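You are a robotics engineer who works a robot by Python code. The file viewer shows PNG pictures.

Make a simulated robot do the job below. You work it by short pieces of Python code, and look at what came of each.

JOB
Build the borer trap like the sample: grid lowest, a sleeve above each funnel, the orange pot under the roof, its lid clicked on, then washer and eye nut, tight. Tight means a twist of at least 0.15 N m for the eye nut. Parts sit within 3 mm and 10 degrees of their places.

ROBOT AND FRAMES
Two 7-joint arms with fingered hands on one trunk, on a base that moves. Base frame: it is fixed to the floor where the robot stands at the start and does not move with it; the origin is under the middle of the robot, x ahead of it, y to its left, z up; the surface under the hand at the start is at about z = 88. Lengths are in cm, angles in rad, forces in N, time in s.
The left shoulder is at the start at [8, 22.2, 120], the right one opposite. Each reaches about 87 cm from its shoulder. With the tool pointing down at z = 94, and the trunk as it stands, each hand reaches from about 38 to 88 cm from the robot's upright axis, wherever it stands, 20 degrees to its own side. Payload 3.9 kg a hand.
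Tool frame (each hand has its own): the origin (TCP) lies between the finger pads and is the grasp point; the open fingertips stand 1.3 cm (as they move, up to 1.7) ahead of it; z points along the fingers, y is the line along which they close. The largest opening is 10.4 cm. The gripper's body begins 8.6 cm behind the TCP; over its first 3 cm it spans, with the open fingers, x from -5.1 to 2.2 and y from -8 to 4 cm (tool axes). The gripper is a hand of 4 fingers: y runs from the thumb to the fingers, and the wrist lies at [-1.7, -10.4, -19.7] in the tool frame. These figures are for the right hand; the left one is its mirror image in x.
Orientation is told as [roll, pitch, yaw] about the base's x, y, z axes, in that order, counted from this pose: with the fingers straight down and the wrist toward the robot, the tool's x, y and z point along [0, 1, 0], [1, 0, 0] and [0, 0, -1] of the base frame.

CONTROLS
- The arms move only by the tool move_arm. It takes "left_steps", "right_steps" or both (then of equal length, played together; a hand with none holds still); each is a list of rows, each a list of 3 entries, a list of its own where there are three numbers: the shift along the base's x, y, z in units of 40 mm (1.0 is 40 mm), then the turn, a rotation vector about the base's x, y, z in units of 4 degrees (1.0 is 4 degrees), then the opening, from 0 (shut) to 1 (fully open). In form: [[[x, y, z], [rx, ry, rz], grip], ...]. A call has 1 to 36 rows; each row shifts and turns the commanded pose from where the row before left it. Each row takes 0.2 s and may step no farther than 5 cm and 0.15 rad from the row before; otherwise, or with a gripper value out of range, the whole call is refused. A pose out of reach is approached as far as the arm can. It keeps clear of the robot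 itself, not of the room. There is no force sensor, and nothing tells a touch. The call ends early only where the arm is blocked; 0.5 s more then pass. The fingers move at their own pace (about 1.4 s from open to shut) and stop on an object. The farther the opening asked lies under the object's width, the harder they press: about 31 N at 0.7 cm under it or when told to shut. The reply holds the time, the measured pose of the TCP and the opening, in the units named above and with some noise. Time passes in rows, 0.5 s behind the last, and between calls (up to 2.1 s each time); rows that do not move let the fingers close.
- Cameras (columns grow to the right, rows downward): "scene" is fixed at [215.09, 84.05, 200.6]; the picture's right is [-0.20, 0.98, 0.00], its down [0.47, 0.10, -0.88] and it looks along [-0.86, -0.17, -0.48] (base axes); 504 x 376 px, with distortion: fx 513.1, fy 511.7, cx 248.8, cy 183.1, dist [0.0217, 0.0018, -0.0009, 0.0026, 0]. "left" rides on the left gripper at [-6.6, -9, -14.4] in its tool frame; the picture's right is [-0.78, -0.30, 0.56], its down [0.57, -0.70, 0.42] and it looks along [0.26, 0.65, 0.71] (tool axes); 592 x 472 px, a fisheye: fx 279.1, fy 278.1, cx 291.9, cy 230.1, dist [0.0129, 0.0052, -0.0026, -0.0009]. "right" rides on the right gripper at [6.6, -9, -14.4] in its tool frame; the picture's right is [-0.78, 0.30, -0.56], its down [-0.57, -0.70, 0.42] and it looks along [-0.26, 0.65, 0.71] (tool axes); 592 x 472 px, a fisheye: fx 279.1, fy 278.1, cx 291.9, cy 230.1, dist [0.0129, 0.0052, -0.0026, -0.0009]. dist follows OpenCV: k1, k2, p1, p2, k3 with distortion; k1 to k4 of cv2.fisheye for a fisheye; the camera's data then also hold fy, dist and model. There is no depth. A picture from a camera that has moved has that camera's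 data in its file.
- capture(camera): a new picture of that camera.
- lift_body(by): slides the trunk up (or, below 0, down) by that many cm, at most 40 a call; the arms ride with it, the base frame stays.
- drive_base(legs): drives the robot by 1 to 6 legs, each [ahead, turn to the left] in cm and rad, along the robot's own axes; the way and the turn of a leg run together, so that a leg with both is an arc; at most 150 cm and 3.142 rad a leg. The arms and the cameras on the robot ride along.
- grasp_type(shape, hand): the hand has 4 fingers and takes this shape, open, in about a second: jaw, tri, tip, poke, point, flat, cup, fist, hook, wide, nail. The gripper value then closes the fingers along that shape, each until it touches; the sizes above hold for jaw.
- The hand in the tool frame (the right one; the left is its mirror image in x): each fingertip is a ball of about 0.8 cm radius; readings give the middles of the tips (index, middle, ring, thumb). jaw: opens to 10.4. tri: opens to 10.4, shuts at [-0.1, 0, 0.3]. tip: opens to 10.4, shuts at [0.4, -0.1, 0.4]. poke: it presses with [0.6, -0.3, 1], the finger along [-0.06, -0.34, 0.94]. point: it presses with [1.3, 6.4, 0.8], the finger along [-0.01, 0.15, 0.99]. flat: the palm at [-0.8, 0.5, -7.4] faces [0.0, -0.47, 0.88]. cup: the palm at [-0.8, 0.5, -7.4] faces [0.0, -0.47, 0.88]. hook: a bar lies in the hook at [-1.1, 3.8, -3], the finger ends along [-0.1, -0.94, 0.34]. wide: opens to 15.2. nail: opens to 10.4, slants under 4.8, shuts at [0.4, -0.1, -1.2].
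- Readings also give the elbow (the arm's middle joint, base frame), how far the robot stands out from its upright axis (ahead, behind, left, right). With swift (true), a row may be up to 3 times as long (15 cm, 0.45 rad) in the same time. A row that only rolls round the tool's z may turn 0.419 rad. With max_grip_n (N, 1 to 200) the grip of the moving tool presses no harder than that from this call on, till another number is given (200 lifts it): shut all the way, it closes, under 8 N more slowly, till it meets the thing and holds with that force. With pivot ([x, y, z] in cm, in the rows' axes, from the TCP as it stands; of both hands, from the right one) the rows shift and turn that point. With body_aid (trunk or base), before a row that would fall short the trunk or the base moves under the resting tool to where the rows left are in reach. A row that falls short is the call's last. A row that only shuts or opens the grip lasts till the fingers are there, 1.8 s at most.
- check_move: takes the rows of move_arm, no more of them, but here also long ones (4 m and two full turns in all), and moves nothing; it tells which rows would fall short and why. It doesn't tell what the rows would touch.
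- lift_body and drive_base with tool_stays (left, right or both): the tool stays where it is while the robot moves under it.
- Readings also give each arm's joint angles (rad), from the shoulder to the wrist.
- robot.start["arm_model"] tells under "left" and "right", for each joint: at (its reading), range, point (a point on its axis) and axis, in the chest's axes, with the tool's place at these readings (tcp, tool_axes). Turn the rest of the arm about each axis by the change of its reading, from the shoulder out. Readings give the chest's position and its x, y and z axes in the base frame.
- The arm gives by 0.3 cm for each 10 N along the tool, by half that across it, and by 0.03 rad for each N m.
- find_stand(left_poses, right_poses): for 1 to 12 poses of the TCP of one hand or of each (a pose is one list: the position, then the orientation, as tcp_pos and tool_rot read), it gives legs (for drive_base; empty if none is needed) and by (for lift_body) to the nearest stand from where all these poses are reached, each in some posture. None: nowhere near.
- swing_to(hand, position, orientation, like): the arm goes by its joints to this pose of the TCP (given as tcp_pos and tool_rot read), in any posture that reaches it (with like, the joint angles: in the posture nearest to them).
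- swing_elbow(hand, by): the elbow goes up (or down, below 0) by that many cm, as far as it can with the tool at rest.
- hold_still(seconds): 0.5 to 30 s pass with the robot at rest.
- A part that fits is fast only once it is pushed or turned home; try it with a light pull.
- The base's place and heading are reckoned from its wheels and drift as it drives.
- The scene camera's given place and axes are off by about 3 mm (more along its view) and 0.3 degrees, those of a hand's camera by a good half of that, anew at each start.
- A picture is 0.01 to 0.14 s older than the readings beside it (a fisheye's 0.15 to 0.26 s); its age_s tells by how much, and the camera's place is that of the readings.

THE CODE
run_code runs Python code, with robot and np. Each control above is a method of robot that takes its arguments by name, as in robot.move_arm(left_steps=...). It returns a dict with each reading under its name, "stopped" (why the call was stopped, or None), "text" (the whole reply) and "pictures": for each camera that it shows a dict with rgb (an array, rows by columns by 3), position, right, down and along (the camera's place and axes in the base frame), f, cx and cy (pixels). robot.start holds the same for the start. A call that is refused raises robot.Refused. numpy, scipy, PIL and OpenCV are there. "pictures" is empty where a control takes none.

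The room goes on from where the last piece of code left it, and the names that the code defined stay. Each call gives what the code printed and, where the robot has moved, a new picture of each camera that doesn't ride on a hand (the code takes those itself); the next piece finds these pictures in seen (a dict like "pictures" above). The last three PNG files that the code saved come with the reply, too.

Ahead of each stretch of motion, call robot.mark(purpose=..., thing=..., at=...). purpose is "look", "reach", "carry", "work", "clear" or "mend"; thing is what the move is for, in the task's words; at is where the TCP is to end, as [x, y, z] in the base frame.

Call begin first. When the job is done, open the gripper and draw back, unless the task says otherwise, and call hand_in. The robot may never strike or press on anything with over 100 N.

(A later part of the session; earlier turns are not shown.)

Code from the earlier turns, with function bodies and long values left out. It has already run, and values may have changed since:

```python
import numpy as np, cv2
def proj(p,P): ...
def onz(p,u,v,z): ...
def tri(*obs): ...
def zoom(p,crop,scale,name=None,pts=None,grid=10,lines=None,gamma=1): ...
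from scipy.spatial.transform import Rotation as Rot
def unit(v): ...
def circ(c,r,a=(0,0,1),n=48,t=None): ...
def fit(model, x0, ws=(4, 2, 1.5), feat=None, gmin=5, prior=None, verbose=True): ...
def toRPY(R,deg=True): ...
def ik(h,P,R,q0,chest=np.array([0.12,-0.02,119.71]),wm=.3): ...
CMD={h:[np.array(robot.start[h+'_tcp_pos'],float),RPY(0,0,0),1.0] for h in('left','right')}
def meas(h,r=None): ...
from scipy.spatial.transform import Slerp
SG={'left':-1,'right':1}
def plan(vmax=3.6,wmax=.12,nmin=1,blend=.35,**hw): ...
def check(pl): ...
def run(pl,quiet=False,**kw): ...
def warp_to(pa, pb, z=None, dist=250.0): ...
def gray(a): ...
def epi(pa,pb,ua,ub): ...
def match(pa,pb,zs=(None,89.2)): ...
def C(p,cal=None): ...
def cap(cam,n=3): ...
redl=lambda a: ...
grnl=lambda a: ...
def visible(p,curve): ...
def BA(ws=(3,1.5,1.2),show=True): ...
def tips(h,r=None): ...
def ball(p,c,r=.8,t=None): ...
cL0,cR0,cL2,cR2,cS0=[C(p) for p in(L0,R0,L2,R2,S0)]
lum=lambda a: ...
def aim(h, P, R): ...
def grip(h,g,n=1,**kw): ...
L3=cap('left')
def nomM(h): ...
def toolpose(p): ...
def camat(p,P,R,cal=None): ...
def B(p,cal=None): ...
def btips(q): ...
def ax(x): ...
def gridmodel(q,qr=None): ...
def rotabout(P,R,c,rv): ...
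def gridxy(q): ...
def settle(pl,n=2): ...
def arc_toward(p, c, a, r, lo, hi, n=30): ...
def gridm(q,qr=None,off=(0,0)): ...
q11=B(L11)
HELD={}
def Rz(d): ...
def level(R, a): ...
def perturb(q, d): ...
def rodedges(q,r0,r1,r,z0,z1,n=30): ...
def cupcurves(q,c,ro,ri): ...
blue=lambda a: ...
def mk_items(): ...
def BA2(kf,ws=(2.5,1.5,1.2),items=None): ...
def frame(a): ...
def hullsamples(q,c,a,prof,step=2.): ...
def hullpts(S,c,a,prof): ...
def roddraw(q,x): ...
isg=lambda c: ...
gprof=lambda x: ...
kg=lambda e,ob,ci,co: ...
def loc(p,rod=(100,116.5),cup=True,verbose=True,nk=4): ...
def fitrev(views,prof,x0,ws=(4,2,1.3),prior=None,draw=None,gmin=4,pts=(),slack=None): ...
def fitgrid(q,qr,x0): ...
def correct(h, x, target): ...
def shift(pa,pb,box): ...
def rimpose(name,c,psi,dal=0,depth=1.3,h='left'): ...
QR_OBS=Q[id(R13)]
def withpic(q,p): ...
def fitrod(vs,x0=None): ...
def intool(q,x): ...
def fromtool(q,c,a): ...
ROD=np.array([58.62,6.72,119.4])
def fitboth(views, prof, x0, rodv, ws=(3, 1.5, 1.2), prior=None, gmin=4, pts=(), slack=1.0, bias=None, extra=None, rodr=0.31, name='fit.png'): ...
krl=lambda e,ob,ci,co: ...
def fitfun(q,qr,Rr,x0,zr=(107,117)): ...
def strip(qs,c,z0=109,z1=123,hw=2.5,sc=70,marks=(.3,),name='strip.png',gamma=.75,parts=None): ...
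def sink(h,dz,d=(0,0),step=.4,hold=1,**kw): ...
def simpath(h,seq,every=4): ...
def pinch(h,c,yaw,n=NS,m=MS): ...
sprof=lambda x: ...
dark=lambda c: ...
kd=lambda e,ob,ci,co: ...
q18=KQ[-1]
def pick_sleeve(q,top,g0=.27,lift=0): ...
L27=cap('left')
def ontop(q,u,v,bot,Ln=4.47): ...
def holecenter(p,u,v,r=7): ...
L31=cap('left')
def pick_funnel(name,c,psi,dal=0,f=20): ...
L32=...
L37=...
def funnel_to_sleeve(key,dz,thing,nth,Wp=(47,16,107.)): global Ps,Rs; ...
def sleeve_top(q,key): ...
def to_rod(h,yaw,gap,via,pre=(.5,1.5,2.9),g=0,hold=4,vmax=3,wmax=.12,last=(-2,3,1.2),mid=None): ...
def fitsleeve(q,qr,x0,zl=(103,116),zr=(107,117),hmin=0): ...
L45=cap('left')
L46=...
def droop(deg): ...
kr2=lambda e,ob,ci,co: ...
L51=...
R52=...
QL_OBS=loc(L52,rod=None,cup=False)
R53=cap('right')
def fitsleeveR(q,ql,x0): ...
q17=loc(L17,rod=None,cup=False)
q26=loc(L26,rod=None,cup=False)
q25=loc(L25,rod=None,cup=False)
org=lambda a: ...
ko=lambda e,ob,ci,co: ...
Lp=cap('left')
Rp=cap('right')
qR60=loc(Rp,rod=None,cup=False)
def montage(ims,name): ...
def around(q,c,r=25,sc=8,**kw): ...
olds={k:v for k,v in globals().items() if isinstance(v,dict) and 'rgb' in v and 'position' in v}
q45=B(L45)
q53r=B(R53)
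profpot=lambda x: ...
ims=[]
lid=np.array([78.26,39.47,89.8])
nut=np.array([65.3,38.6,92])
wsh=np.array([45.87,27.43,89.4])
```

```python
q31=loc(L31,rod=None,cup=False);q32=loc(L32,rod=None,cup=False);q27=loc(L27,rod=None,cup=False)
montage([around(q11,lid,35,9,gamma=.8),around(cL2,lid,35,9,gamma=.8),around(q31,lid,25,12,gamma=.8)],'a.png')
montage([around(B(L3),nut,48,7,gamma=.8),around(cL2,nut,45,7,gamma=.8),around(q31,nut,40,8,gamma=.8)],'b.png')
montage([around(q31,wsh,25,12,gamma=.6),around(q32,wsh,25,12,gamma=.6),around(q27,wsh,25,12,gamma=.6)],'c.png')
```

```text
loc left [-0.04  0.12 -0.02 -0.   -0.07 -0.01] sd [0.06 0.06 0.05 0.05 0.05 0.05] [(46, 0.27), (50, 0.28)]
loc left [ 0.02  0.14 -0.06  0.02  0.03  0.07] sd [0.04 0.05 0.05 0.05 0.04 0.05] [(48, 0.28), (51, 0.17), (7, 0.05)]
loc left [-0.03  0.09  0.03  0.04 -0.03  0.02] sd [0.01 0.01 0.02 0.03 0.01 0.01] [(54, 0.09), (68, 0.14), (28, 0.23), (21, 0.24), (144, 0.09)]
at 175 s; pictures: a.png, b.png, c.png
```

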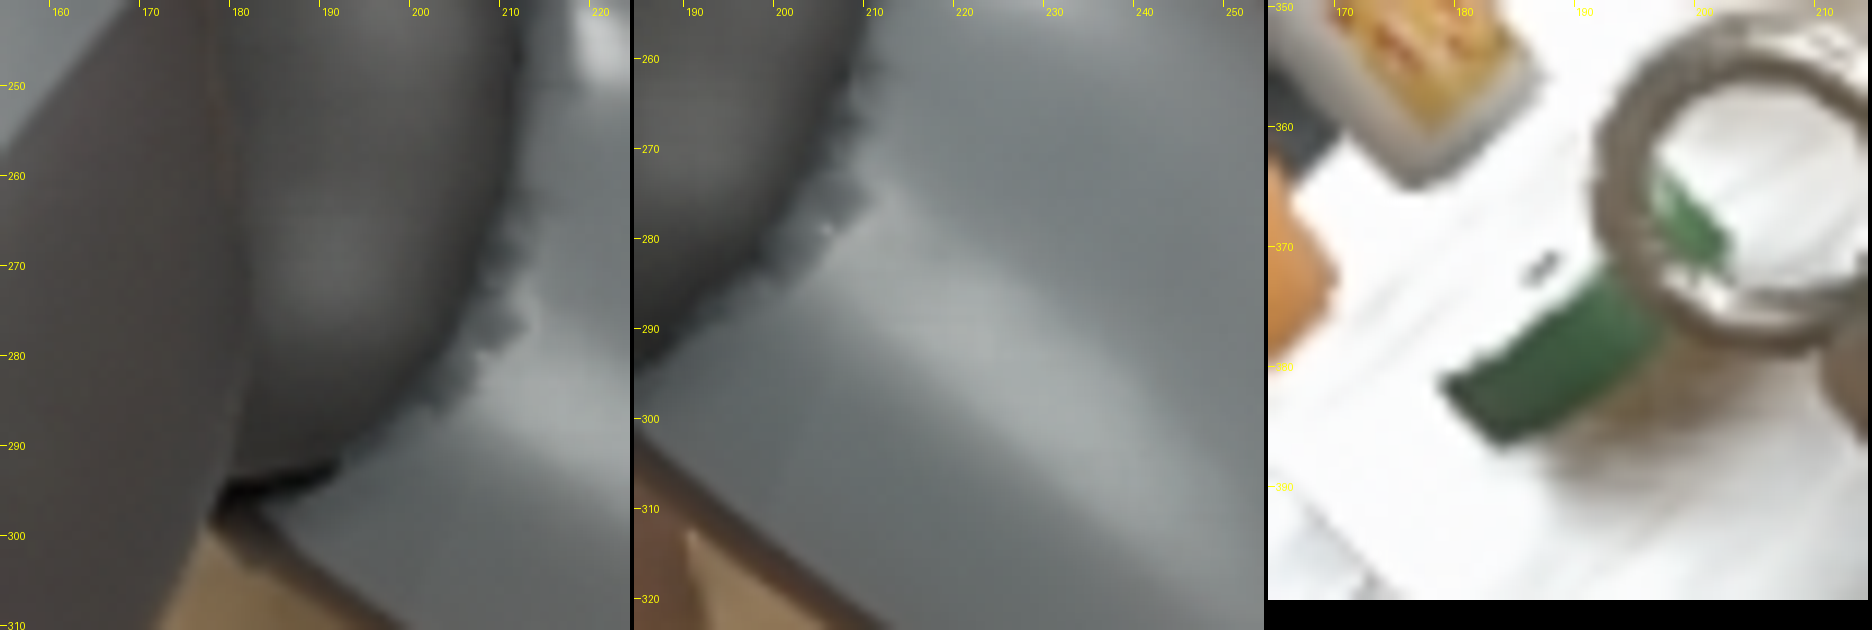

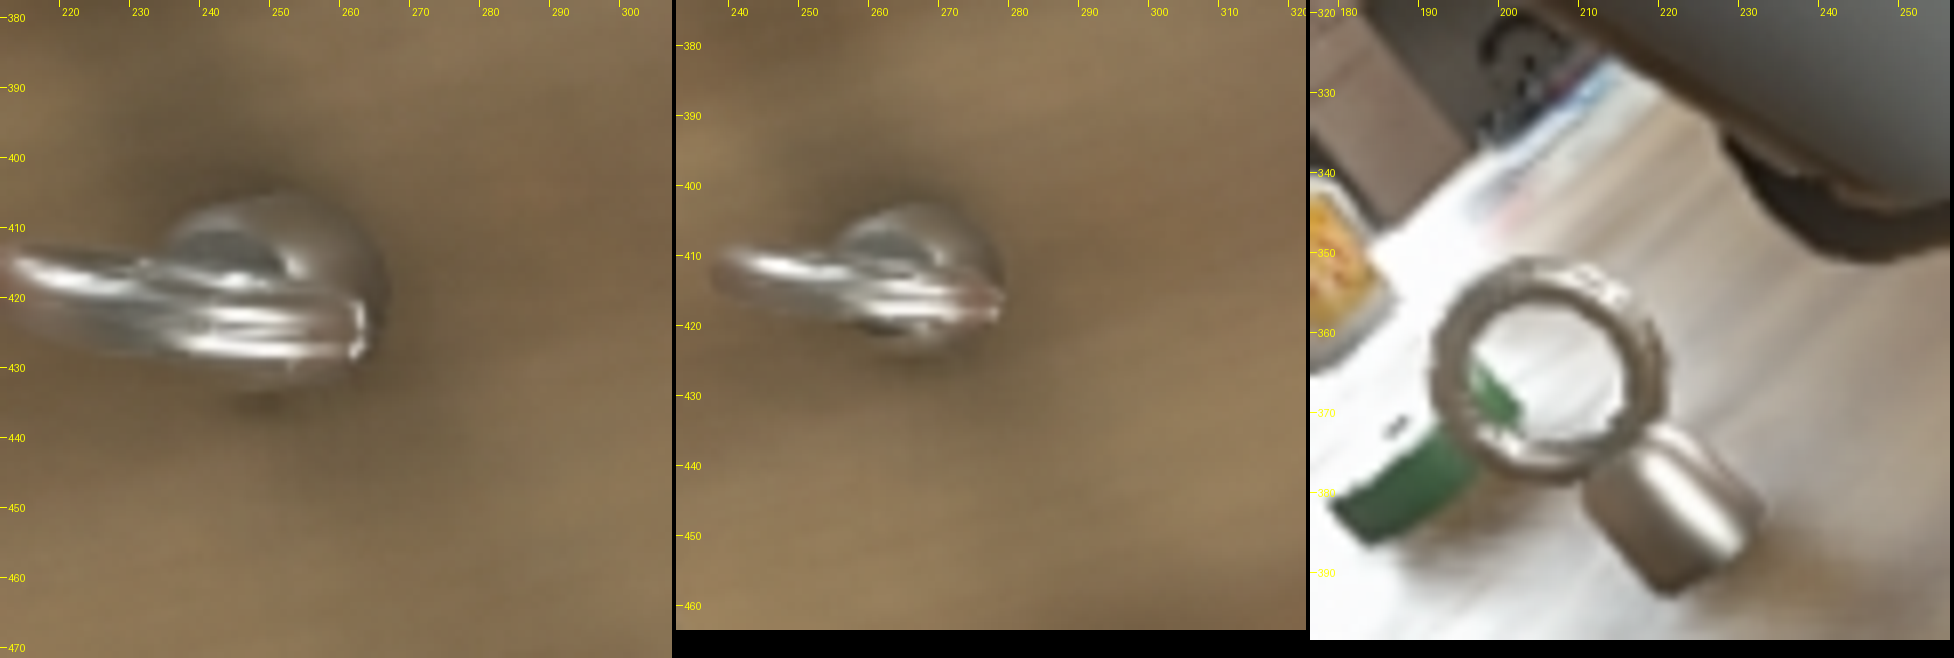

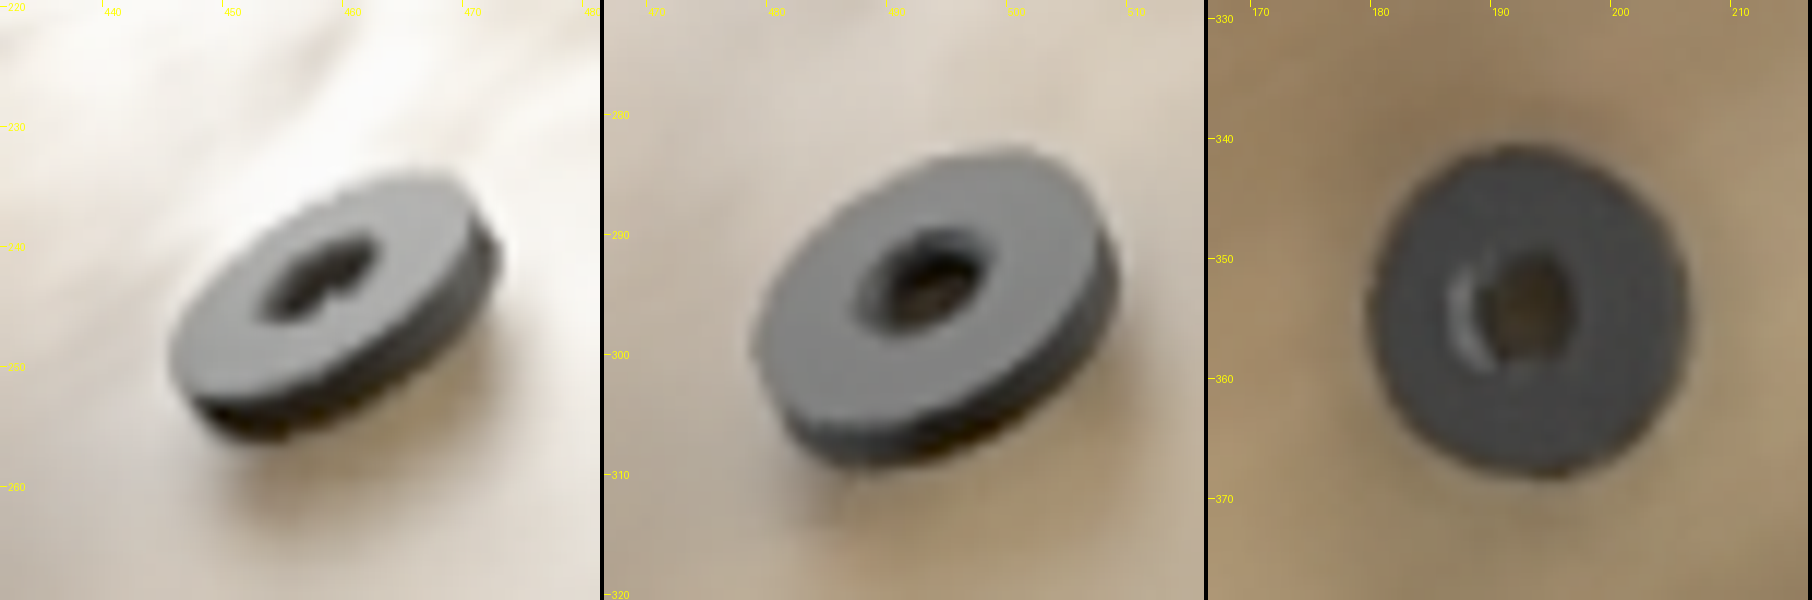

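```python
# rough hand cloud (right tool frame) and obstacle surfaces
def handcloud(h,g):
    w=.85+5.1*g;P=[]
    for t in np.linspace(0,1,6):
        P+=[(1,w+(4.6+1.2*g-w)*t,.4-4.4*t,.85),(1.1,4.6+1.2*g-2*t,-4-4.5*t,1.1),(0,-w+(-4.3-1.5*g+w)*t,.3-4.5*t,.95),(0,-4.3-1.5*g,-4.2-5*t,1.4)]
    for x in(-1,-3.6):
        P+=[(x,y,z,1.1) for y,z in((-.5,-5.5),(2,-3.5),(4,-4.5),(3,-8.5))]
    P+=[(x,y,z,1.5) for x in(-3.6,-1.5,.7) for y in(-6.5,-3,0,2.5) for z in(-10,-13)]
    P+=[(-1.7,-10.4,-19.7,4.6),(-1.7,-7,-15,4),(6.6,-9,-14.4,2.8)]
    P=np.array(P,float);P[:,0]*=SG[h];return P
def cone(c,r0,z0,r1,z1): return np.concatenate([circ([c[0],c[1],z0+(z1-z0)*t],r0+(r1-r0)*t,n=60) for t in np.linspace(0,1,8)])
SA=(75.85,-17.6)
def stack(c): return np.concatenate([cone(c,5.5,89.1,5.5,91.7),cone(c,3.8,91.7,3.8,95.1),cone(c,2,95.5,4.8,99.65),cone(c,2,101,5.8,105.4),cone(c,2,106.7,6.8,111.1)])
OBST={'sample':np.concatenate([stack(SA),cone(SA,8,114.1,1,116.8),cone(SA,.8,117,1.5,122.5)]),'stack':stack(ROD),'rod':np.array([[ROD[0],ROD[1],z] for z in np.arange(113.2,119.5,.2)]),
      'roof':cone((49.6,-12.95),8,89.1,.7,92.6),'label':np.array([[68.4+2.2*s,y,89.2+2.3*s] for s in(0,.5,1) for y in np.arange(-22.7,-12,.5)])}
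from scipy.spatial import cKDTree
def clearance(h,seq,names=None):
    o={}
    for k,v in OBST.items():
        if names and k not in names:continue
        T=cKDTree(v);d=[]
        for P,R,g in seq:
            H=handcloud(h,g);d.append((T.query(P+H[:,:3]@R.T)[0]-H[:,3]).min())
        o[k]=(round(min(d),1),int(np.argmin(d)))
    print(h,len(seq),o)
POT=np.array([63.19,-15.49,89.1])
NP=unit(np.array([-.21,-.03,-.977]));MP=(-.47,-.03,.33)
Pp,Rpp=pinch('right',POT+[0,0,1.65],10,NP,MP);print(Pp,toRPY(Rpp))
P,R,_=CMD['right'];d=np.array([np.cos(np.radians(-50)),np.sin(np.radians(-50)),0])
Rm=Slerp([0,1],Rot.from_matrix([R,Rpp]))(.6).as_matrix()
sv=list(CMD['right']);CMD['right'][2]=.27
pl=settle(plan(vmax=3.2,blend=.45,right=[(P+[0,0,2.6]+d*.5,R,.27),(P+d*7+[0,0,4],R,.3),([58.5,-9,114],Rm,.4),([57.5,-14,101],Rpp,.46),(Pp+[-.3,0,3.6],Rpp,.46)]),3)
CMD['right']=sv
clearance('right',pl['right']);clearance('right',[(Pp,Rpp,.46)]);simpath('right',pl['right']);check(pl)
# fits of the remaining small parts
dk=lambda a:-a.mean(-1)
xw=fitrev([(q,0,dk,kd) for q in (q31,q32,q27,q26)],lambda x:[[(x[5],0),(x[5],x[6])]],[45.87,27.43,89.1,0,0,1.2,.3],ws=(3,1.5,1.2),prior=lambda x:np.r_[(x[2]-89.1)/.1,x[3:5]/.002],draw=True,slack=[1,1,.5,.5])
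print('lid hole',tri((q31,187.3,371.8),(QL_OBS,*holecenter(Lp,231,389,4)),(qR60,*holecenter(Rp,222.5,154,3))))
```

```text
[ 63.18 -16.02  90.97] [12.13  1.72 -5.36]
right 19 {'sample': (np.float64(2.1), 15), 'stack': (np.float64(2.6), 0), 'rod': (np.float64(1.2), 0), 'roof': (np.float64(4.9), 15), 'label': (np.float64(4.3), 15)}
right 1 {'sample': (np.float64(2.4), 0), 'stack': (np.float64(10.0), 0), 'rod': (np.float64(17.2), 0), 'roof': (np.float64(2.3), 0), 'label': (np.float64(1.6), 0)}
0 [ 1.37  0.73 -0.88  1.35 -1.62  1.22 -2.58] 0.0 0.42 elb [ 36. -32. 121.] wr [ 55.  -6. 131.]
4 [ 1.36  0.87 -0.84  1.32 -1.58  1.28 -2.65] 0.0 0.35 elb [ 35. -36. 122.] wr [ 57. -13. 134.]
8 [ 1.19  1.19 -0.83  1.74 -1.76  1.24 -2.29] 0.0 0.71 elb [ 28. -44. 122.] wr [ 49. -18. 129.]
12 [ 1.03  1.23 -0.92  1.81 -2.    1.09 -2.11] 0.0 0.7 elb [ 26. -45. 119.] wr [ 49. -19. 118.]
16 [ 0.99  1.14 -0.97  1.63 -2.04  0.99 -2.21] 0.0 0.8 elb [ 27. -44. 117.] wr [ 53. -21. 114.]
18 [ 0.99  1.14 -0.97  1.63 -2.04  0.99 -2.21] 0.0 0.8 elb [ 27. -44. 117.] wr [ 53. -21. 114.]
rows 19 every row is in reach
right fingertips at the last pose, as now bent (base frame): [[63.9, -15.3, 94.2], [62.5, -18.2, 99.5], [62.0, -20.2, 99.9], [61.4, -15.9, 94.3]]
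fit [45.802, 27.418, 89.134, -0.0, -0.0, 1.087, 0.382] px [ 0.54 -0.66  0.76  0.2  -0.03 -0.16 -0.17 -0.22] sd [0.03, 0.029, 0.042, 0.002, 0.002, 0.005, 0.015] [(38, 0.06), (42, 0.08), (43, 0.05), (39, 0.05)]
lid hole (array([78.15, 39.4 , 90.32]), [0.05, 0.04, 0.08])
at 175 s; pictures: scene
```

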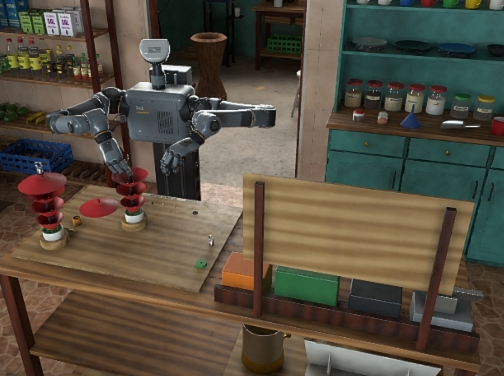

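```python
for yaw in (-20,-5,10,25,40,55):
    P_,R_=pinch('right',POT+[0,0,1.65],yaw,NP,MP);print(yaw,toRPY(R_),end=' ')
    clearance('right',[(P_+[0,0,z],R_,.46) for z in(0,2,4)],['sample','roof','label'])
    print('   ',ik('right',P_,R_,np.array([0.99,1.14,-0.97,1.63,-2.04,0.99,-2.21]),wm=.1))
```

```text
-20 [ 12.13   1.72 -35.36] right 3 {'sample': (np.float64(2.8), 2), 'roof': (np.float64(2.3), 0), 'label': (np.float64(1.9), 0)}
    (array([ 1.02,  1.  , -1.01,  1.66, -2.38,  1.31, -1.54]), np.float64(0.00014231621419348323), np.float64(0.4854310869357352))
-5 [ 12.13   1.72 -20.36] right 3 {'sample': (np.float64(2.0), 2), 'roof': (np.float64(2.2), 0), 'label': (np.float64(1.6), 0)}
    (array([ 0.98,  1.06, -0.99,  1.65, -2.27,  1.11, -1.84]), np.float64(8.978651812980039e-05), np.float64(0.5905070279079752))
10 [12.13  1.72 -5.36] right 3 {'sample': (np.float64(1.7), 2), 'roof': (np.float64(2.3), 0), 'label': (np.float64(1.6), 0)}
    (array([ 0.95,  1.1 , -0.99,  1.59, -2.09,  0.93, -2.2 ]), np.float64(1.0959242856596532e-05), np.float64(0.7751989546581015))
25 [12.13  1.72  9.64] right 3 {'sample': (np.float64(1.9), 1), 'roof': (np.float64(2.6), 0), 'label': (np.float64(1.8), 0)}
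    (array([ 0.94,  1.1 , -1.01,  1.49, -1.82,  0.81, -2.65]), np.float64(0.0002621366958511011), np.float64(0.35089545667773736))
40 [12.13  1.72 24.64] right 3 {'sample': (np.float64(0.5), 1), 'roof': (np.float64(3.2), 0), 'label': (np.float64(2.1), 0)}
    (array([ 1.02,  1.11, -1.14,  1.43, -1.57,  0.75, -3.  ]), np.float64(1.6515159462408149), np.float64(3.625810762741821e-11))
55 [12.13  1.72 39.64] right 3 {'sample': (np.float64(-0.8), 1), 'roof': (np.float64(3.8), 0), 'label': (np.float64(2.1), 0)}
    (array([ 1.18,  1.14, -1.34,  1.53, -1.57,  0.68, -3.  ]), np.float64(7.448214633547479), np.float64(1.8079093777600974e-10))
at 175 s; pictures: none, as the robot has not moved
```

```python
P,R,_=CMD['right']
robot.mark(purpose='clear',thing='sleeve',at=[float(v) for v in P+d*7+[0,0,4]])
grip('right',.27,2)
Pp,Rpp=pinch('right',POT+[0,0,1.65],10,NP,MP)
hov=Pp+[-.3,0,2.8]
pl=settle(plan(vmax=3.2,blend=.45,right=[(P+[0,0,2.6]+d*.5,R,.27),(P+d*7+[0,0,4],R,.3),([58.5,-9,114],Rm,.4),([58,-14.5,100],Rpp,.46),(hov,Rpp,.46)]),3)
robot.mark(purpose='reach',thing='orange pot',at=[float(v) for v in Pp])
r=run(pl)
R61=cap('right');L61=cap('left');q=B(R61);print(r['right_fingertips'],btips(q))
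zoom(q,(220,200,400,380),5,'a.png',lines=[circ(POT,1.6),circ(POT+[0,0,2.8],1.65)]+[ball(q,t) for t in btips(q)[[0,3]]],gamma=.8)
zoom(withpic(QL_OBS,L61),(340,60,592,330),4,'b.png',gamma=.8)
```

```text
right t 176.3 pos [ 58.76   6.4  112.36] rpy [23.03  5.21 25.67] w 2.5 err [-0.14  0.03  0.08] [-0.13 -0.24  0.25] q [ 1.36  0.73 -0.88  1.36 -1.62  1.22 -2.58]
right t 180.2 pos [ 62.85 -15.92  93.7 ] rpy [12.2   2.01 -5.16] w 4.59 err [-0.03  0.1  -0.07] [0.1  0.28 0.2 ] q [ 0.99  1.13 -0.97  1.62 -2.04  0.98 -2.22]
[[1.01, 2.98, 0.55], [-1.11, -0.33, -4.67], [-2.99, -0.7, -5.43], [-0.12, -3.18, 0.31]] [[ 65.98 -15.1   93.32]
 [ 62.56 -17.98  98.08]
 [ 62.02 -19.94  98.44]
 [ 59.74 -15.7   93.52]]
at 180 s; pictures: scene, a.png, b.png
```

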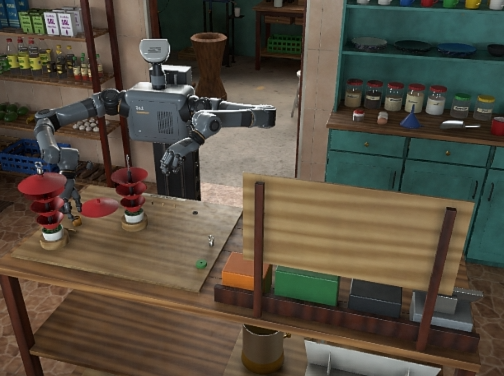

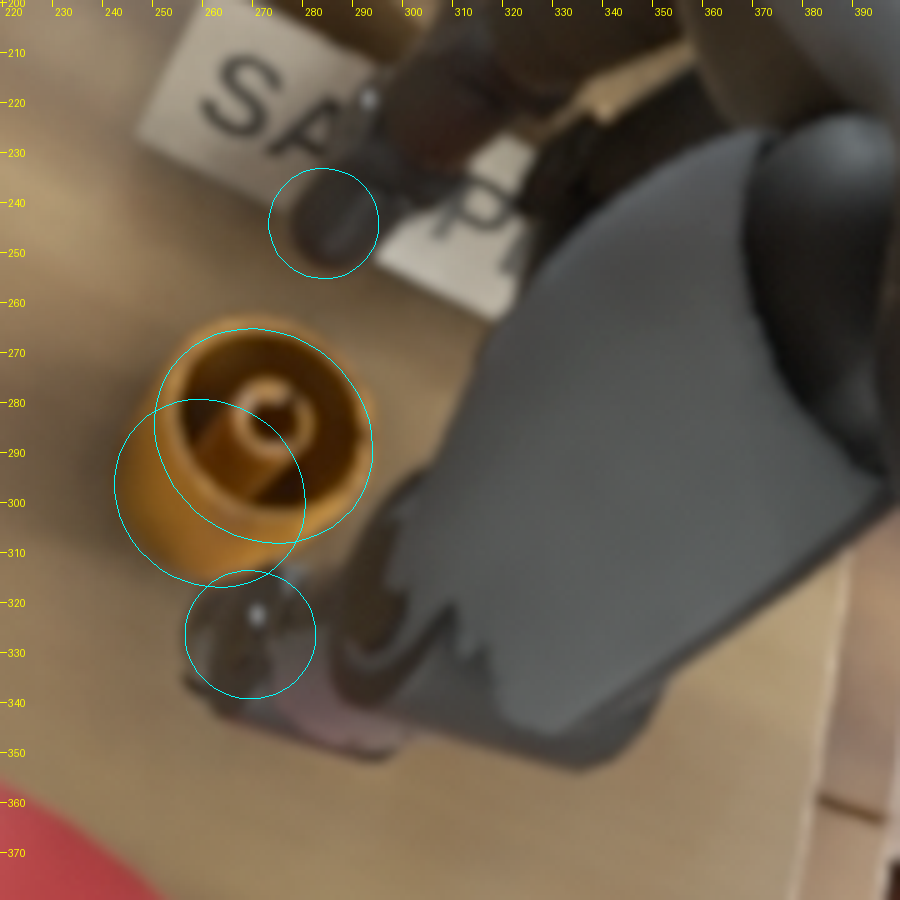

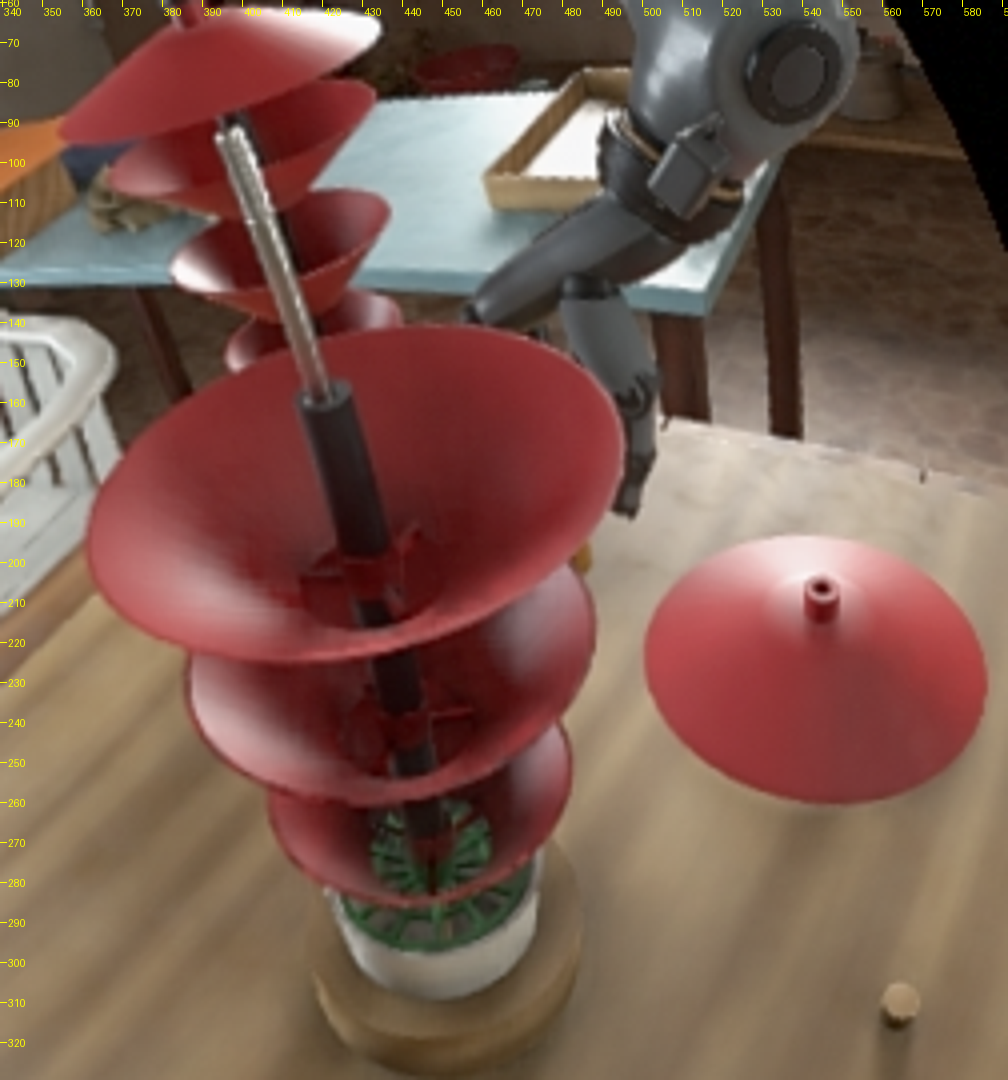

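```python
q=B(R61);hc=holecenter(R61,274,283,5);print(hc,onz(q,*hc,91.9))
def mpot(x):
    c=np.r_[x[:2],89.1+x[2]]
    return [(q,circ(c,x[3]),None),(q,arc_toward(q,np.r_[x[:2],89.1],(0,0,1),x[4],-80,-5),org),(q,circ(c+[0,0,x[5]],x[6],n=20),None)]
x=fit(mpot,[63.35,-15.52,2.8,1.4,1.6,0,.4],ws=(1.5,1.2,1),prior=lambda x:np.r_[(x[2]-2.8)/.02,(x[4]-1.6)/.03,x[5]/.1]);print(x)
zoom(q,(230,250,310,330),12,'a.png',lines=[m[1] for m in mpot(x)]+[circ(np.r_[x[:2],91.9],1.6)],gamma=.8)
q2=loc(R61,rod=None,cup=False);print(onz(q2,*hc,91.9),q['P'],meas('right')[0])
```

```text
(np.float64(274.5131471464842), np.float64(283.7495308532951)) [ 63.42 -15.56  91.9 ]
   n 103 med res 0.21
[ 63.4  -15.51   2.82   1.38   1.65  -0.01   0.32]
loc right [-0.09 -0.05 -0.25  0.08 -0.01  0.1 ] sd [0.02 0.02 0.02 0.05 0.04 0.03] [(27, 0.17), (6, 0.08), (8, 0.31), (29, 0.1)]
[ 63.21 -15.52  91.9 ] [ 62.93 -15.94  93.74] [ 62.85 -15.92  93.7 ]
at 180 s; pictures: a.png
```

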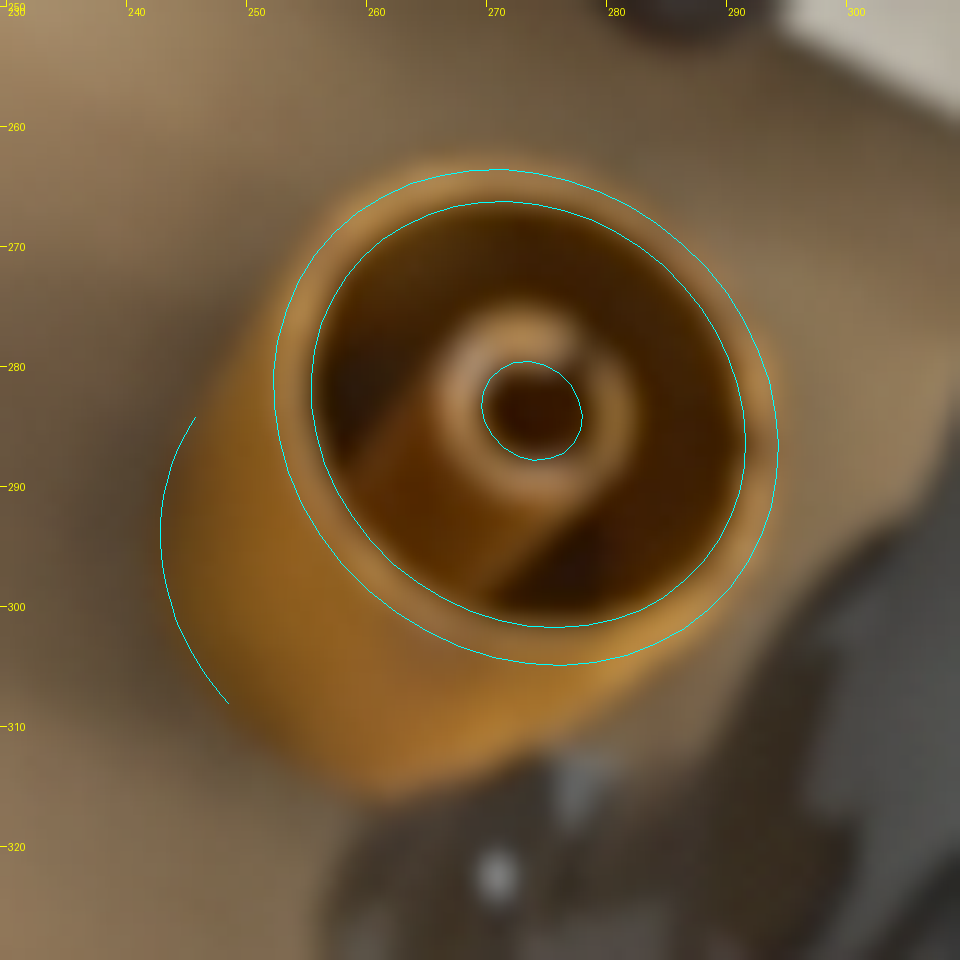

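```python
tg=np.array([63.25,-15.52,90.85]);Pt=tg-Rpp@np.array([.47,-.1,.42])
Pc,Rc=aim('right',Pt,Rpp);print(Pc-CMD['right'][0])
P0=CMD['right'][0]
r=run({'right':[(np.r_[P0[:2]+(Pc[:2]-P0[:2])*min(1,s*1.8),P0[2]+(Pc[2]-P0[2])*s],Rpp,.46) for s in(.2,.5,.8,1,1,1)]})
R62=cap('right');q=B(R62);T=btips(q);print(T[[0,3]],T[[0,3]].mean(0))
x=fit(mpot,[63.35,-15.52,2.8,1.4,1.6,0,.33],ws=(2,1.2,1),prior=lambda x:np.r_[(x[2]-2.8)/.02,(x[4]-1.62)/.03,x[5]/.1]);print(x)
zoom(q,(240,200,350,350),7,'a.png',lines=[m[1] for m in mpot(x)]+[ball(q,t) for t in T[[0,3]]],gamma=.8)
```

```text
[ 0.46 -0.16 -2.54]
right t 181.5 pos [ 63.43 -16.22  91.05] rpy [12.2   2.01 -5.16] w 4.59 err [ 0.1  -0.04 -0.18] [0.1  0.28 0.2 ] q [ 0.96  1.1  -0.99  1.58 -2.06  0.94 -2.22]
[[ 66.54 -15.34  90.71]
 [ 60.31 -15.95  90.91]] [ 63.43 -15.64  90.81]
   n 99 med res 0.37
[ 63.38 -15.47   2.92   1.39   1.62  -0.02   0.35]
at 182 s; pictures: scene, a.png
```

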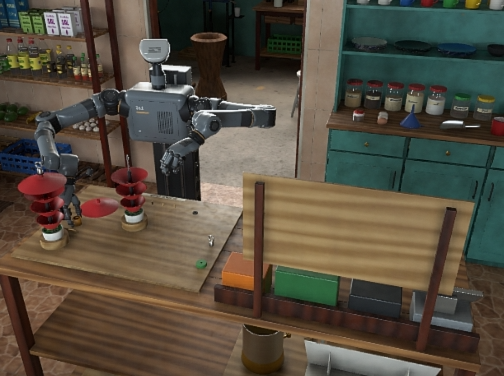

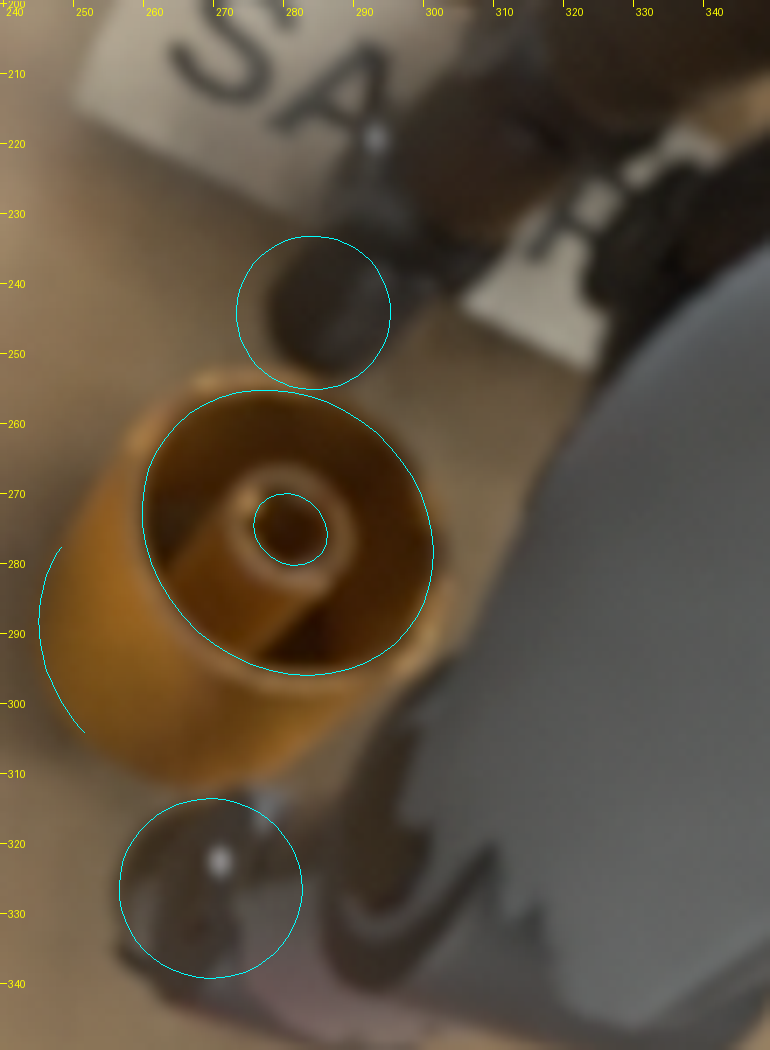

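```python
P,R,g=CMD['right'];P=P+[-.08,.15,0]
r=run({'right':[(P,R,.44),(P,R,.40)]+[(P,R,0)]*5},max_grip_n=8)
R63=cap('right');q=B(R63);T=btips(q);print(r['right_fingertips'],T[[0,3]],T[[0,3]].mean(0))
x=fit(mpot,[63.35,-15.5,2.85,1.4,1.6,0,.33],ws=(2.5,1.2,1),prior=lambda x:np.r_[(x[2]-2.85)/.02,(x[4]-1.62)/.03,x[5]/.1]);print(x)
zoom(q,(240,200,350,350),7,'a.png',lines=[m[1] for m in mpot(x)]+[ball(q,t) for t in T[[0,3]]],gamma=.8)
```

```text
right t 183.8 pos [ 63.2  -16.06  91.21] rpy [12.2   2.01 -5.16] w 2.49 err [-0.05 -0.03 -0.02] [0.1  0.28 0.2 ] q [ 0.96  1.1  -0.99  1.59 -2.07  0.94 -2.22]
[[0.71, 1.87, 0.41], [-1.18, -0.34, -5.23], [-2.95, -0.59, -6.15], [-0.11, -2.35, 0.29]] [[ 65.17 -15.39  90.89]
 [ 60.89 -15.84  90.98]] [ 63.03 -15.61  90.93]
   n 88 med res 0.33
[ 63.27 -15.6    2.85   1.39   1.62  -0.01   0.36]
at 184 s; pictures: scene, a.png
```

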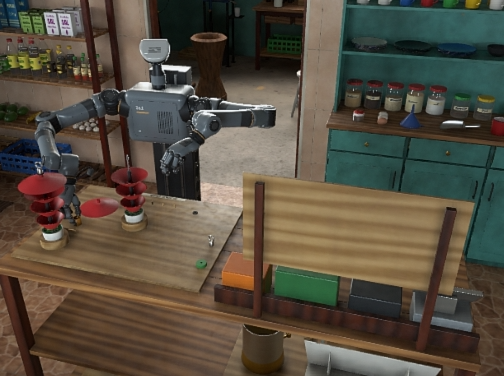

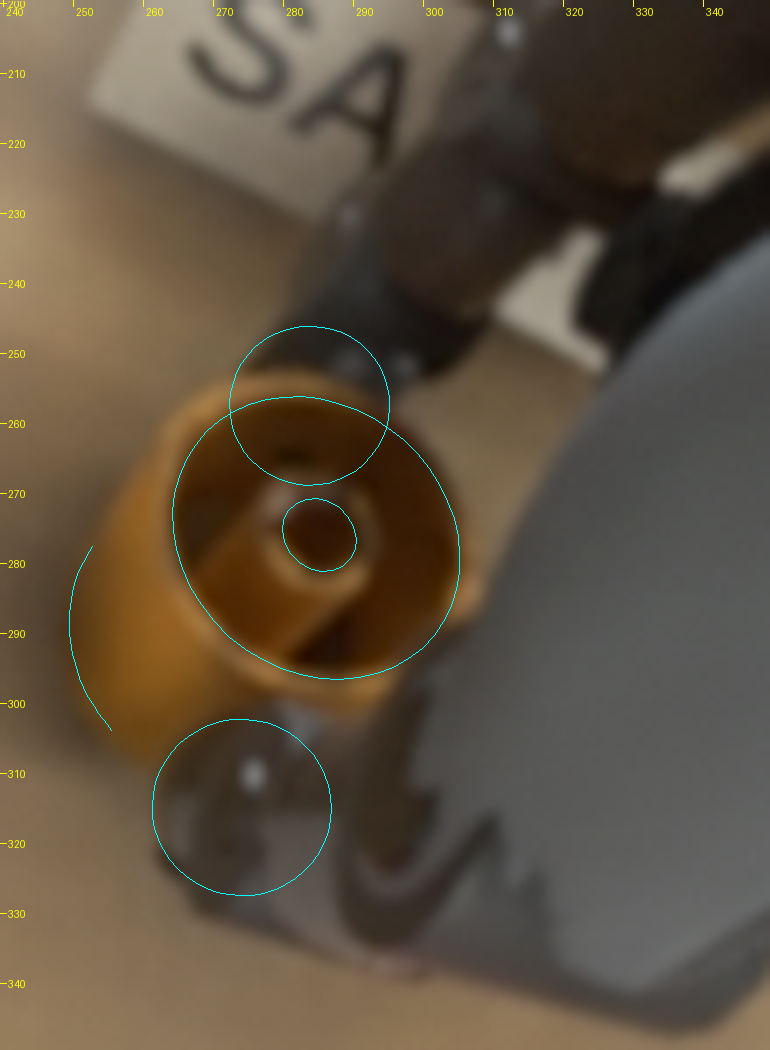

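```python
HELD['right']=intool(q,np.array([63.27,-15.6,89.1,0,0]));print(HELD['right'])
c,a=HELD['right'];P0,R0_,_=CMD['right']
Rt=level(Rz(24)@meas('right')[1],a);Pt=ROD+[0,0,1.5]-Rt@c;print(Pt,toRPY(Rt))
Rm=Slerp([0,1],Rot.from_matrix([R0_,Rt]))
seq=[(P0+[-dx,0,z],R0_,0) for dx,z in((0,.5),(.1,1.5),(.4,3))];sv=list(CMD['right']);CMD['right']=list(seq[-1])
pl=settle(plan(vmax=3.2,blend=.5,right=[([58.5,-12.5,101],R0_,0),([57,-7,119],Rm(.6).as_matrix(),0),(Pt+[-.5,-3,1.2],Rt,0),(Pt,Rt,0)]),4);CMD['right']=sv
pl['right']=seq+pl['right']
clearance('right',[(P,R,.25) for P,R,g in pl['right']]);simpath('right',pl['right'])
print([(P+R@c).round(1).tolist() for P,R,g in pl['right']])
r=check(pl)
if 'every row' in r['text']:
    robot.mark(purpose='carry',thing='orange pot',at=[float(v) for v in Pt-[0,0,7.9]])
    r=run(pl)
    R64=cap('right');L64=cap('left');q=B(R64);ql=withpic(QL_OBS,L64);x0=fromtool(q,*HELD['right']);print(x0)
    strip([ql,q],ROD,111,126,3,marks=(.3,1.6))
```

```text
(array([-0.05,  0.06,  2.14]), array([ 0.21, -0.03, -0.98]))
[ 58.77   6.32 123.  ] [12.21  1.95 18.84]
right 23 {'sample': (np.float64(2.5), 2), 'stack': (np.float64(6.9), 10), 'rod': (np.float64(3.1), 18), 'roof': (np.float64(3.6), 0), 'label': (np.float64(2.9), 0)}
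0 [ 0.96  1.1  -0.99  1.59 -2.08  0.94 -2.2 ] 0.0 0.79 elb [ 28. -44. 116.] wr [ 53. -21. 111.]
4 [ 1.01  1.16 -0.95  1.71 -2.04  1.04 -2.15] 0.0 0.8 elb [ 27. -44. 118.] wr [ 51. -20. 116.]
8 [ 1.17  1.19 -0.86  1.81 -1.89  1.24 -2.17] 0.0 0.71 elb [ 28. -44. 121.] wr [ 48. -16. 126.]
12 [ 1.38  1.08 -0.8   1.66 -1.72  1.4  -2.35] 0.0 0.6 elb [ 31. -40. 125.] wr [ 48. -14. 137.]
16 [ 1.6   0.78 -0.84  1.35 -1.71  1.46 -2.48] 0.0 0.52 elb [ 36. -32. 128.] wr [ 51.  -5. 143.]
20 [ 1.62  0.7  -0.87  1.3  -1.74  1.43 -2.46] 0.0 0.54 elb [ 36. -30. 128.] wr [ 51.  -2. 142.]
22 [ 1.62  0.7  -0.87  1.3  -1.74  1.43 -2.46] 0.0 0.54 elb [ 36. -30. 128.] wr [ 51.  -2. 142.]
[[63.3, -15.6, 89.6], [63.2, -15.6, 90.6], [62.9, -15.6, 92.1], [62.5, -15.3, 92.7], [61.4, -14.4, 94.5], [59.9, -13.2, 96.8], [58.9, -12.1, 99.4], [58.3, -11.1, 102.1], [58.0, -10.2, 105.0], [57.7, -9.3, 107.9], [57.5, -8.5, 110.8], [57.2, -7.5, 113.7], [57.2, -6.1, 116.1], [57.3, -4.0, 118.0], [57.5, -1.5, 119.5], [57.8, 1.2, 120.8], [58.2, 3.9, 121.8], [58.5, 6.0, 121.2], [58.6, 6.7, 120.9], [58.6, 6.7, 120.9], [58.6, 6.7, 120.9], [58.6, 6.7, 120.9], [58.6, 6.7, 120.9]]
rows 23 every row is in reach
right fingertips at the last pose, as now bent (base frame): [[60.2, 7.7, 122.7], [59.3, 4.1, 128.0], [59.7, 2.1, 128.4], [56.6, 5.5, 122.8]]
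right t 188.6 pos [ 58.63   6.36 123.02] rpy [12.26  1.95 18.62] w 2.48 err [-0.14  0.04  0.02] [ 0.05  0.01 -0.22] q [ 1.64  0.71 -0.87  1.3  -1.73  1.43 -2.46]
[ 58.6    6.77 120.89  -0.    -0.  ]
at 189 s; pictures: scene, strip.png
```

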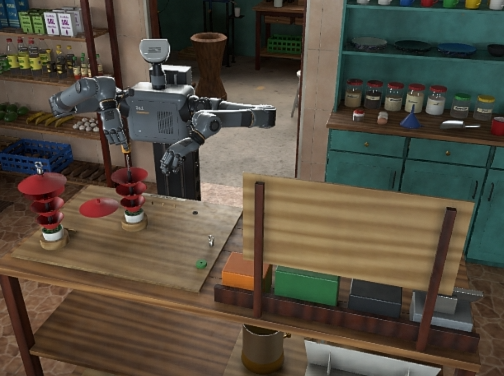

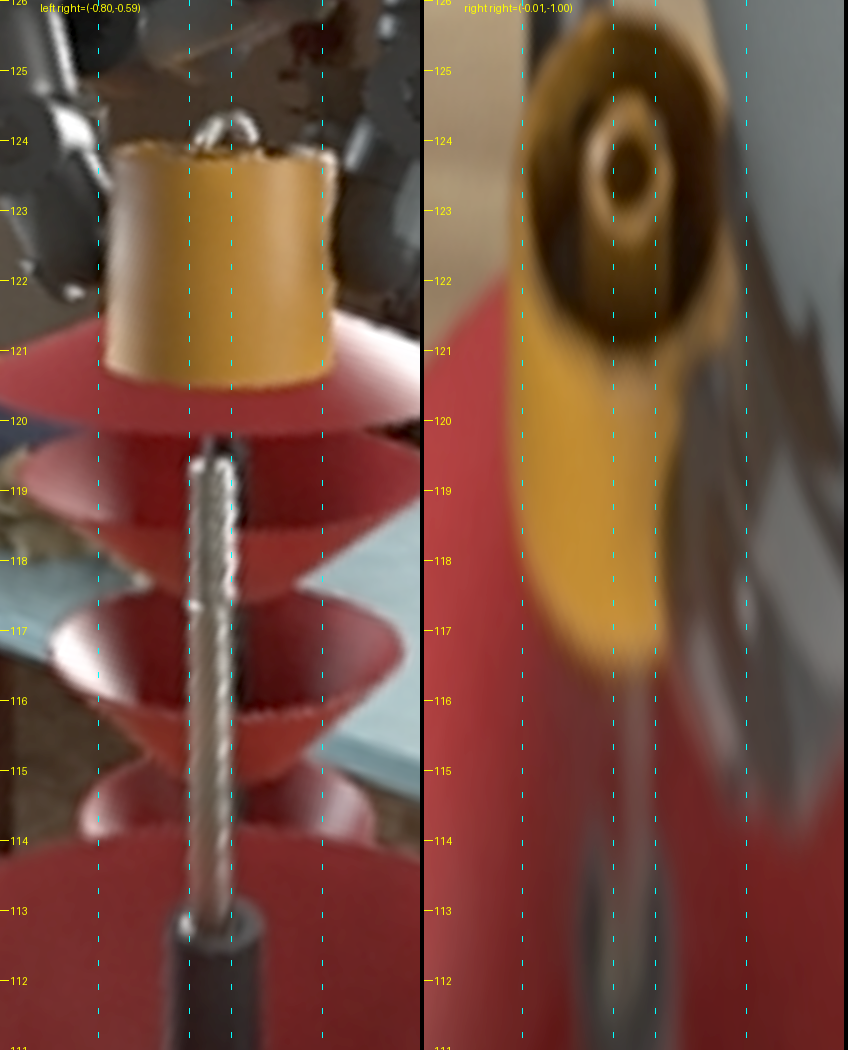

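```python
q=loc(R64,rod=None,cup=False)
orgl=lambda a:(a[...,1]-a[...,2])*1.5
ko2=lambda e,ob,ci,co:(ci[:,1]>ci[:,2]*1.25)&(ci[:,1]>90)
profp=lambda x:[[(1.6,0),(1.6,2.8)]]
hc=holecenter(R64,284.5,276,5);print(hc)
x,rod=fitboth([(ql,0,None,lambda e,ob,ci,co:(ob[:,2]<1.3)),(q,0,orgl,ko2)],profp,[58.42,6.8,120.9,0,0],[(ql,114.2,117.3),(ql,117.6,119.1)],pts=[(q,2.8,*hc,.3)],prior=lambda x:x[3:5]/.03,slack=.3)
strip([ql,q],ROD,105,126,3,marks=(.3,.7,1.6),sc=50)
```

```text
loc right [ 0.03 -0.04 -0.22  0.01 -0.03 -0.04] sd [0.02 0.02 0.03 0.01 0.01 0.01] [(33, 0.15), (211, 0.19), (69, 0.17), (89, 0.21), (86, 0.19)]
(np.float64(284.272985606672), np.float64(276.36006019639495))
part [58.443, 6.735, 120.877, -0.002, -0.001] px [ 0.14  0.02  0.05 -0.16] bias [0.01 0.58] rod [58.604, 6.706, -0.008, -0.006, 0.007, 0.0] [(34, 0.14), (28, 0.15), (30, 0.11), (30, 0.34), (30, 0.06), (30, 0.28)]
OFFSET [-0.16  0.03  1.48] sd [0.18 0.24] tilt deg [-0.12 -0.04]
at 189 s; pictures: fit.png, strip.png
```

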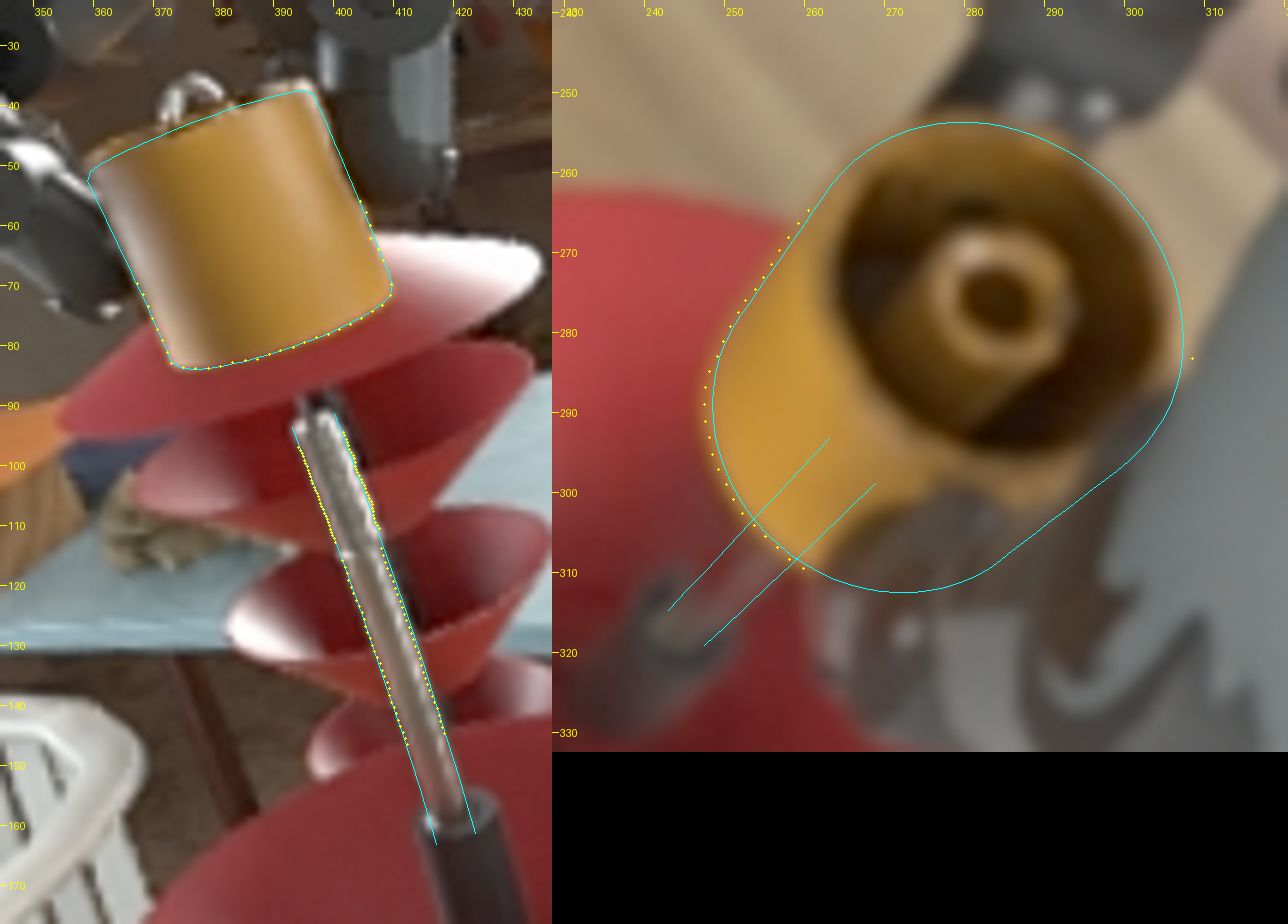

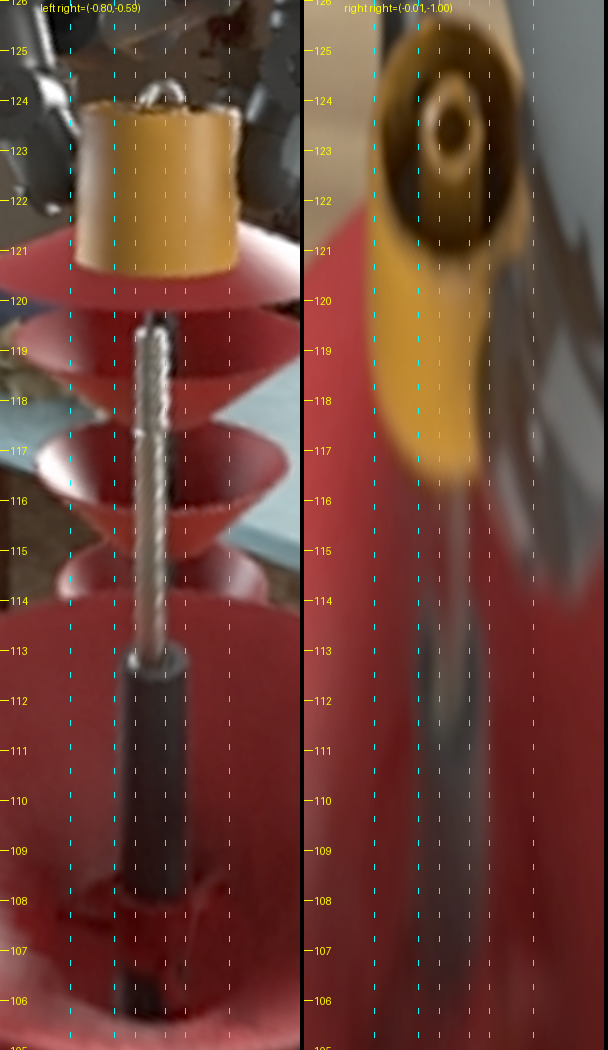

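```python
r=sink('right',1.0,(.13,-.03),step=.5,hold=2)
R65=cap('right');L65=cap('left');q=loc(R65,rod=None,cup=False);ql=withpic(QL_OBS,L65)
hc=holecenter(R65,284.5,276,5);print(hc)
x,rod=fitboth([(ql,0,None,lambda e,ob,ci,co:(ob[:,2]<1.3)),(q,0,orgl,ko2)],profp,[58.6,6.7,119.9,0,0],[(ql,114.2,117.3),(ql,117.6,119.1)],pts=[(q,2.8,*hc,.3)],prior=lambda x:x[3:5]/.03,slack=.3)
strip([ql,q],ROD,111,126,3,marks=(.3,.7,1.6))
```

```text
right t 189.5 pos [ 58.91   6.4  122.01] rpy [12.26  1.95 18.62] w 2.63 err [0.01 0.11 0.01] [ 0.05  0.01 -0.22] q [ 1.62  0.71 -0.88  1.31 -1.73  1.42 -2.46]
loc right [ 0.03 -0.03 -0.22  0.03 -0.03  0.07] sd [0.02 0.02 0.03 0.01 0.01 0.01] [(32, 0.18), (199, 0.21), (91, 0.16), (84, 0.17), (54, 0.22)]
(np.float64(284.3599422721328), np.float64(275.52097145176566))
part [58.599, 6.806, 119.995, 0.021, 0.002] px [ 0.14  0.04  0.06 -0.15] bias [0.07 0.69] rod [58.604, 6.71, -0.008, -0.005, 0.008, 0.0] [(33, 0.11), (29, 0.16), (30, 0.11), (30, 0.32), (30, 0.07), (30, 0.28)]
OFFSET [-0.    0.1   0.59] sd [0.18 0.24] tilt deg [1.19 0.12]
at 190 s; pictures: scene, fit.png, strip.png
```

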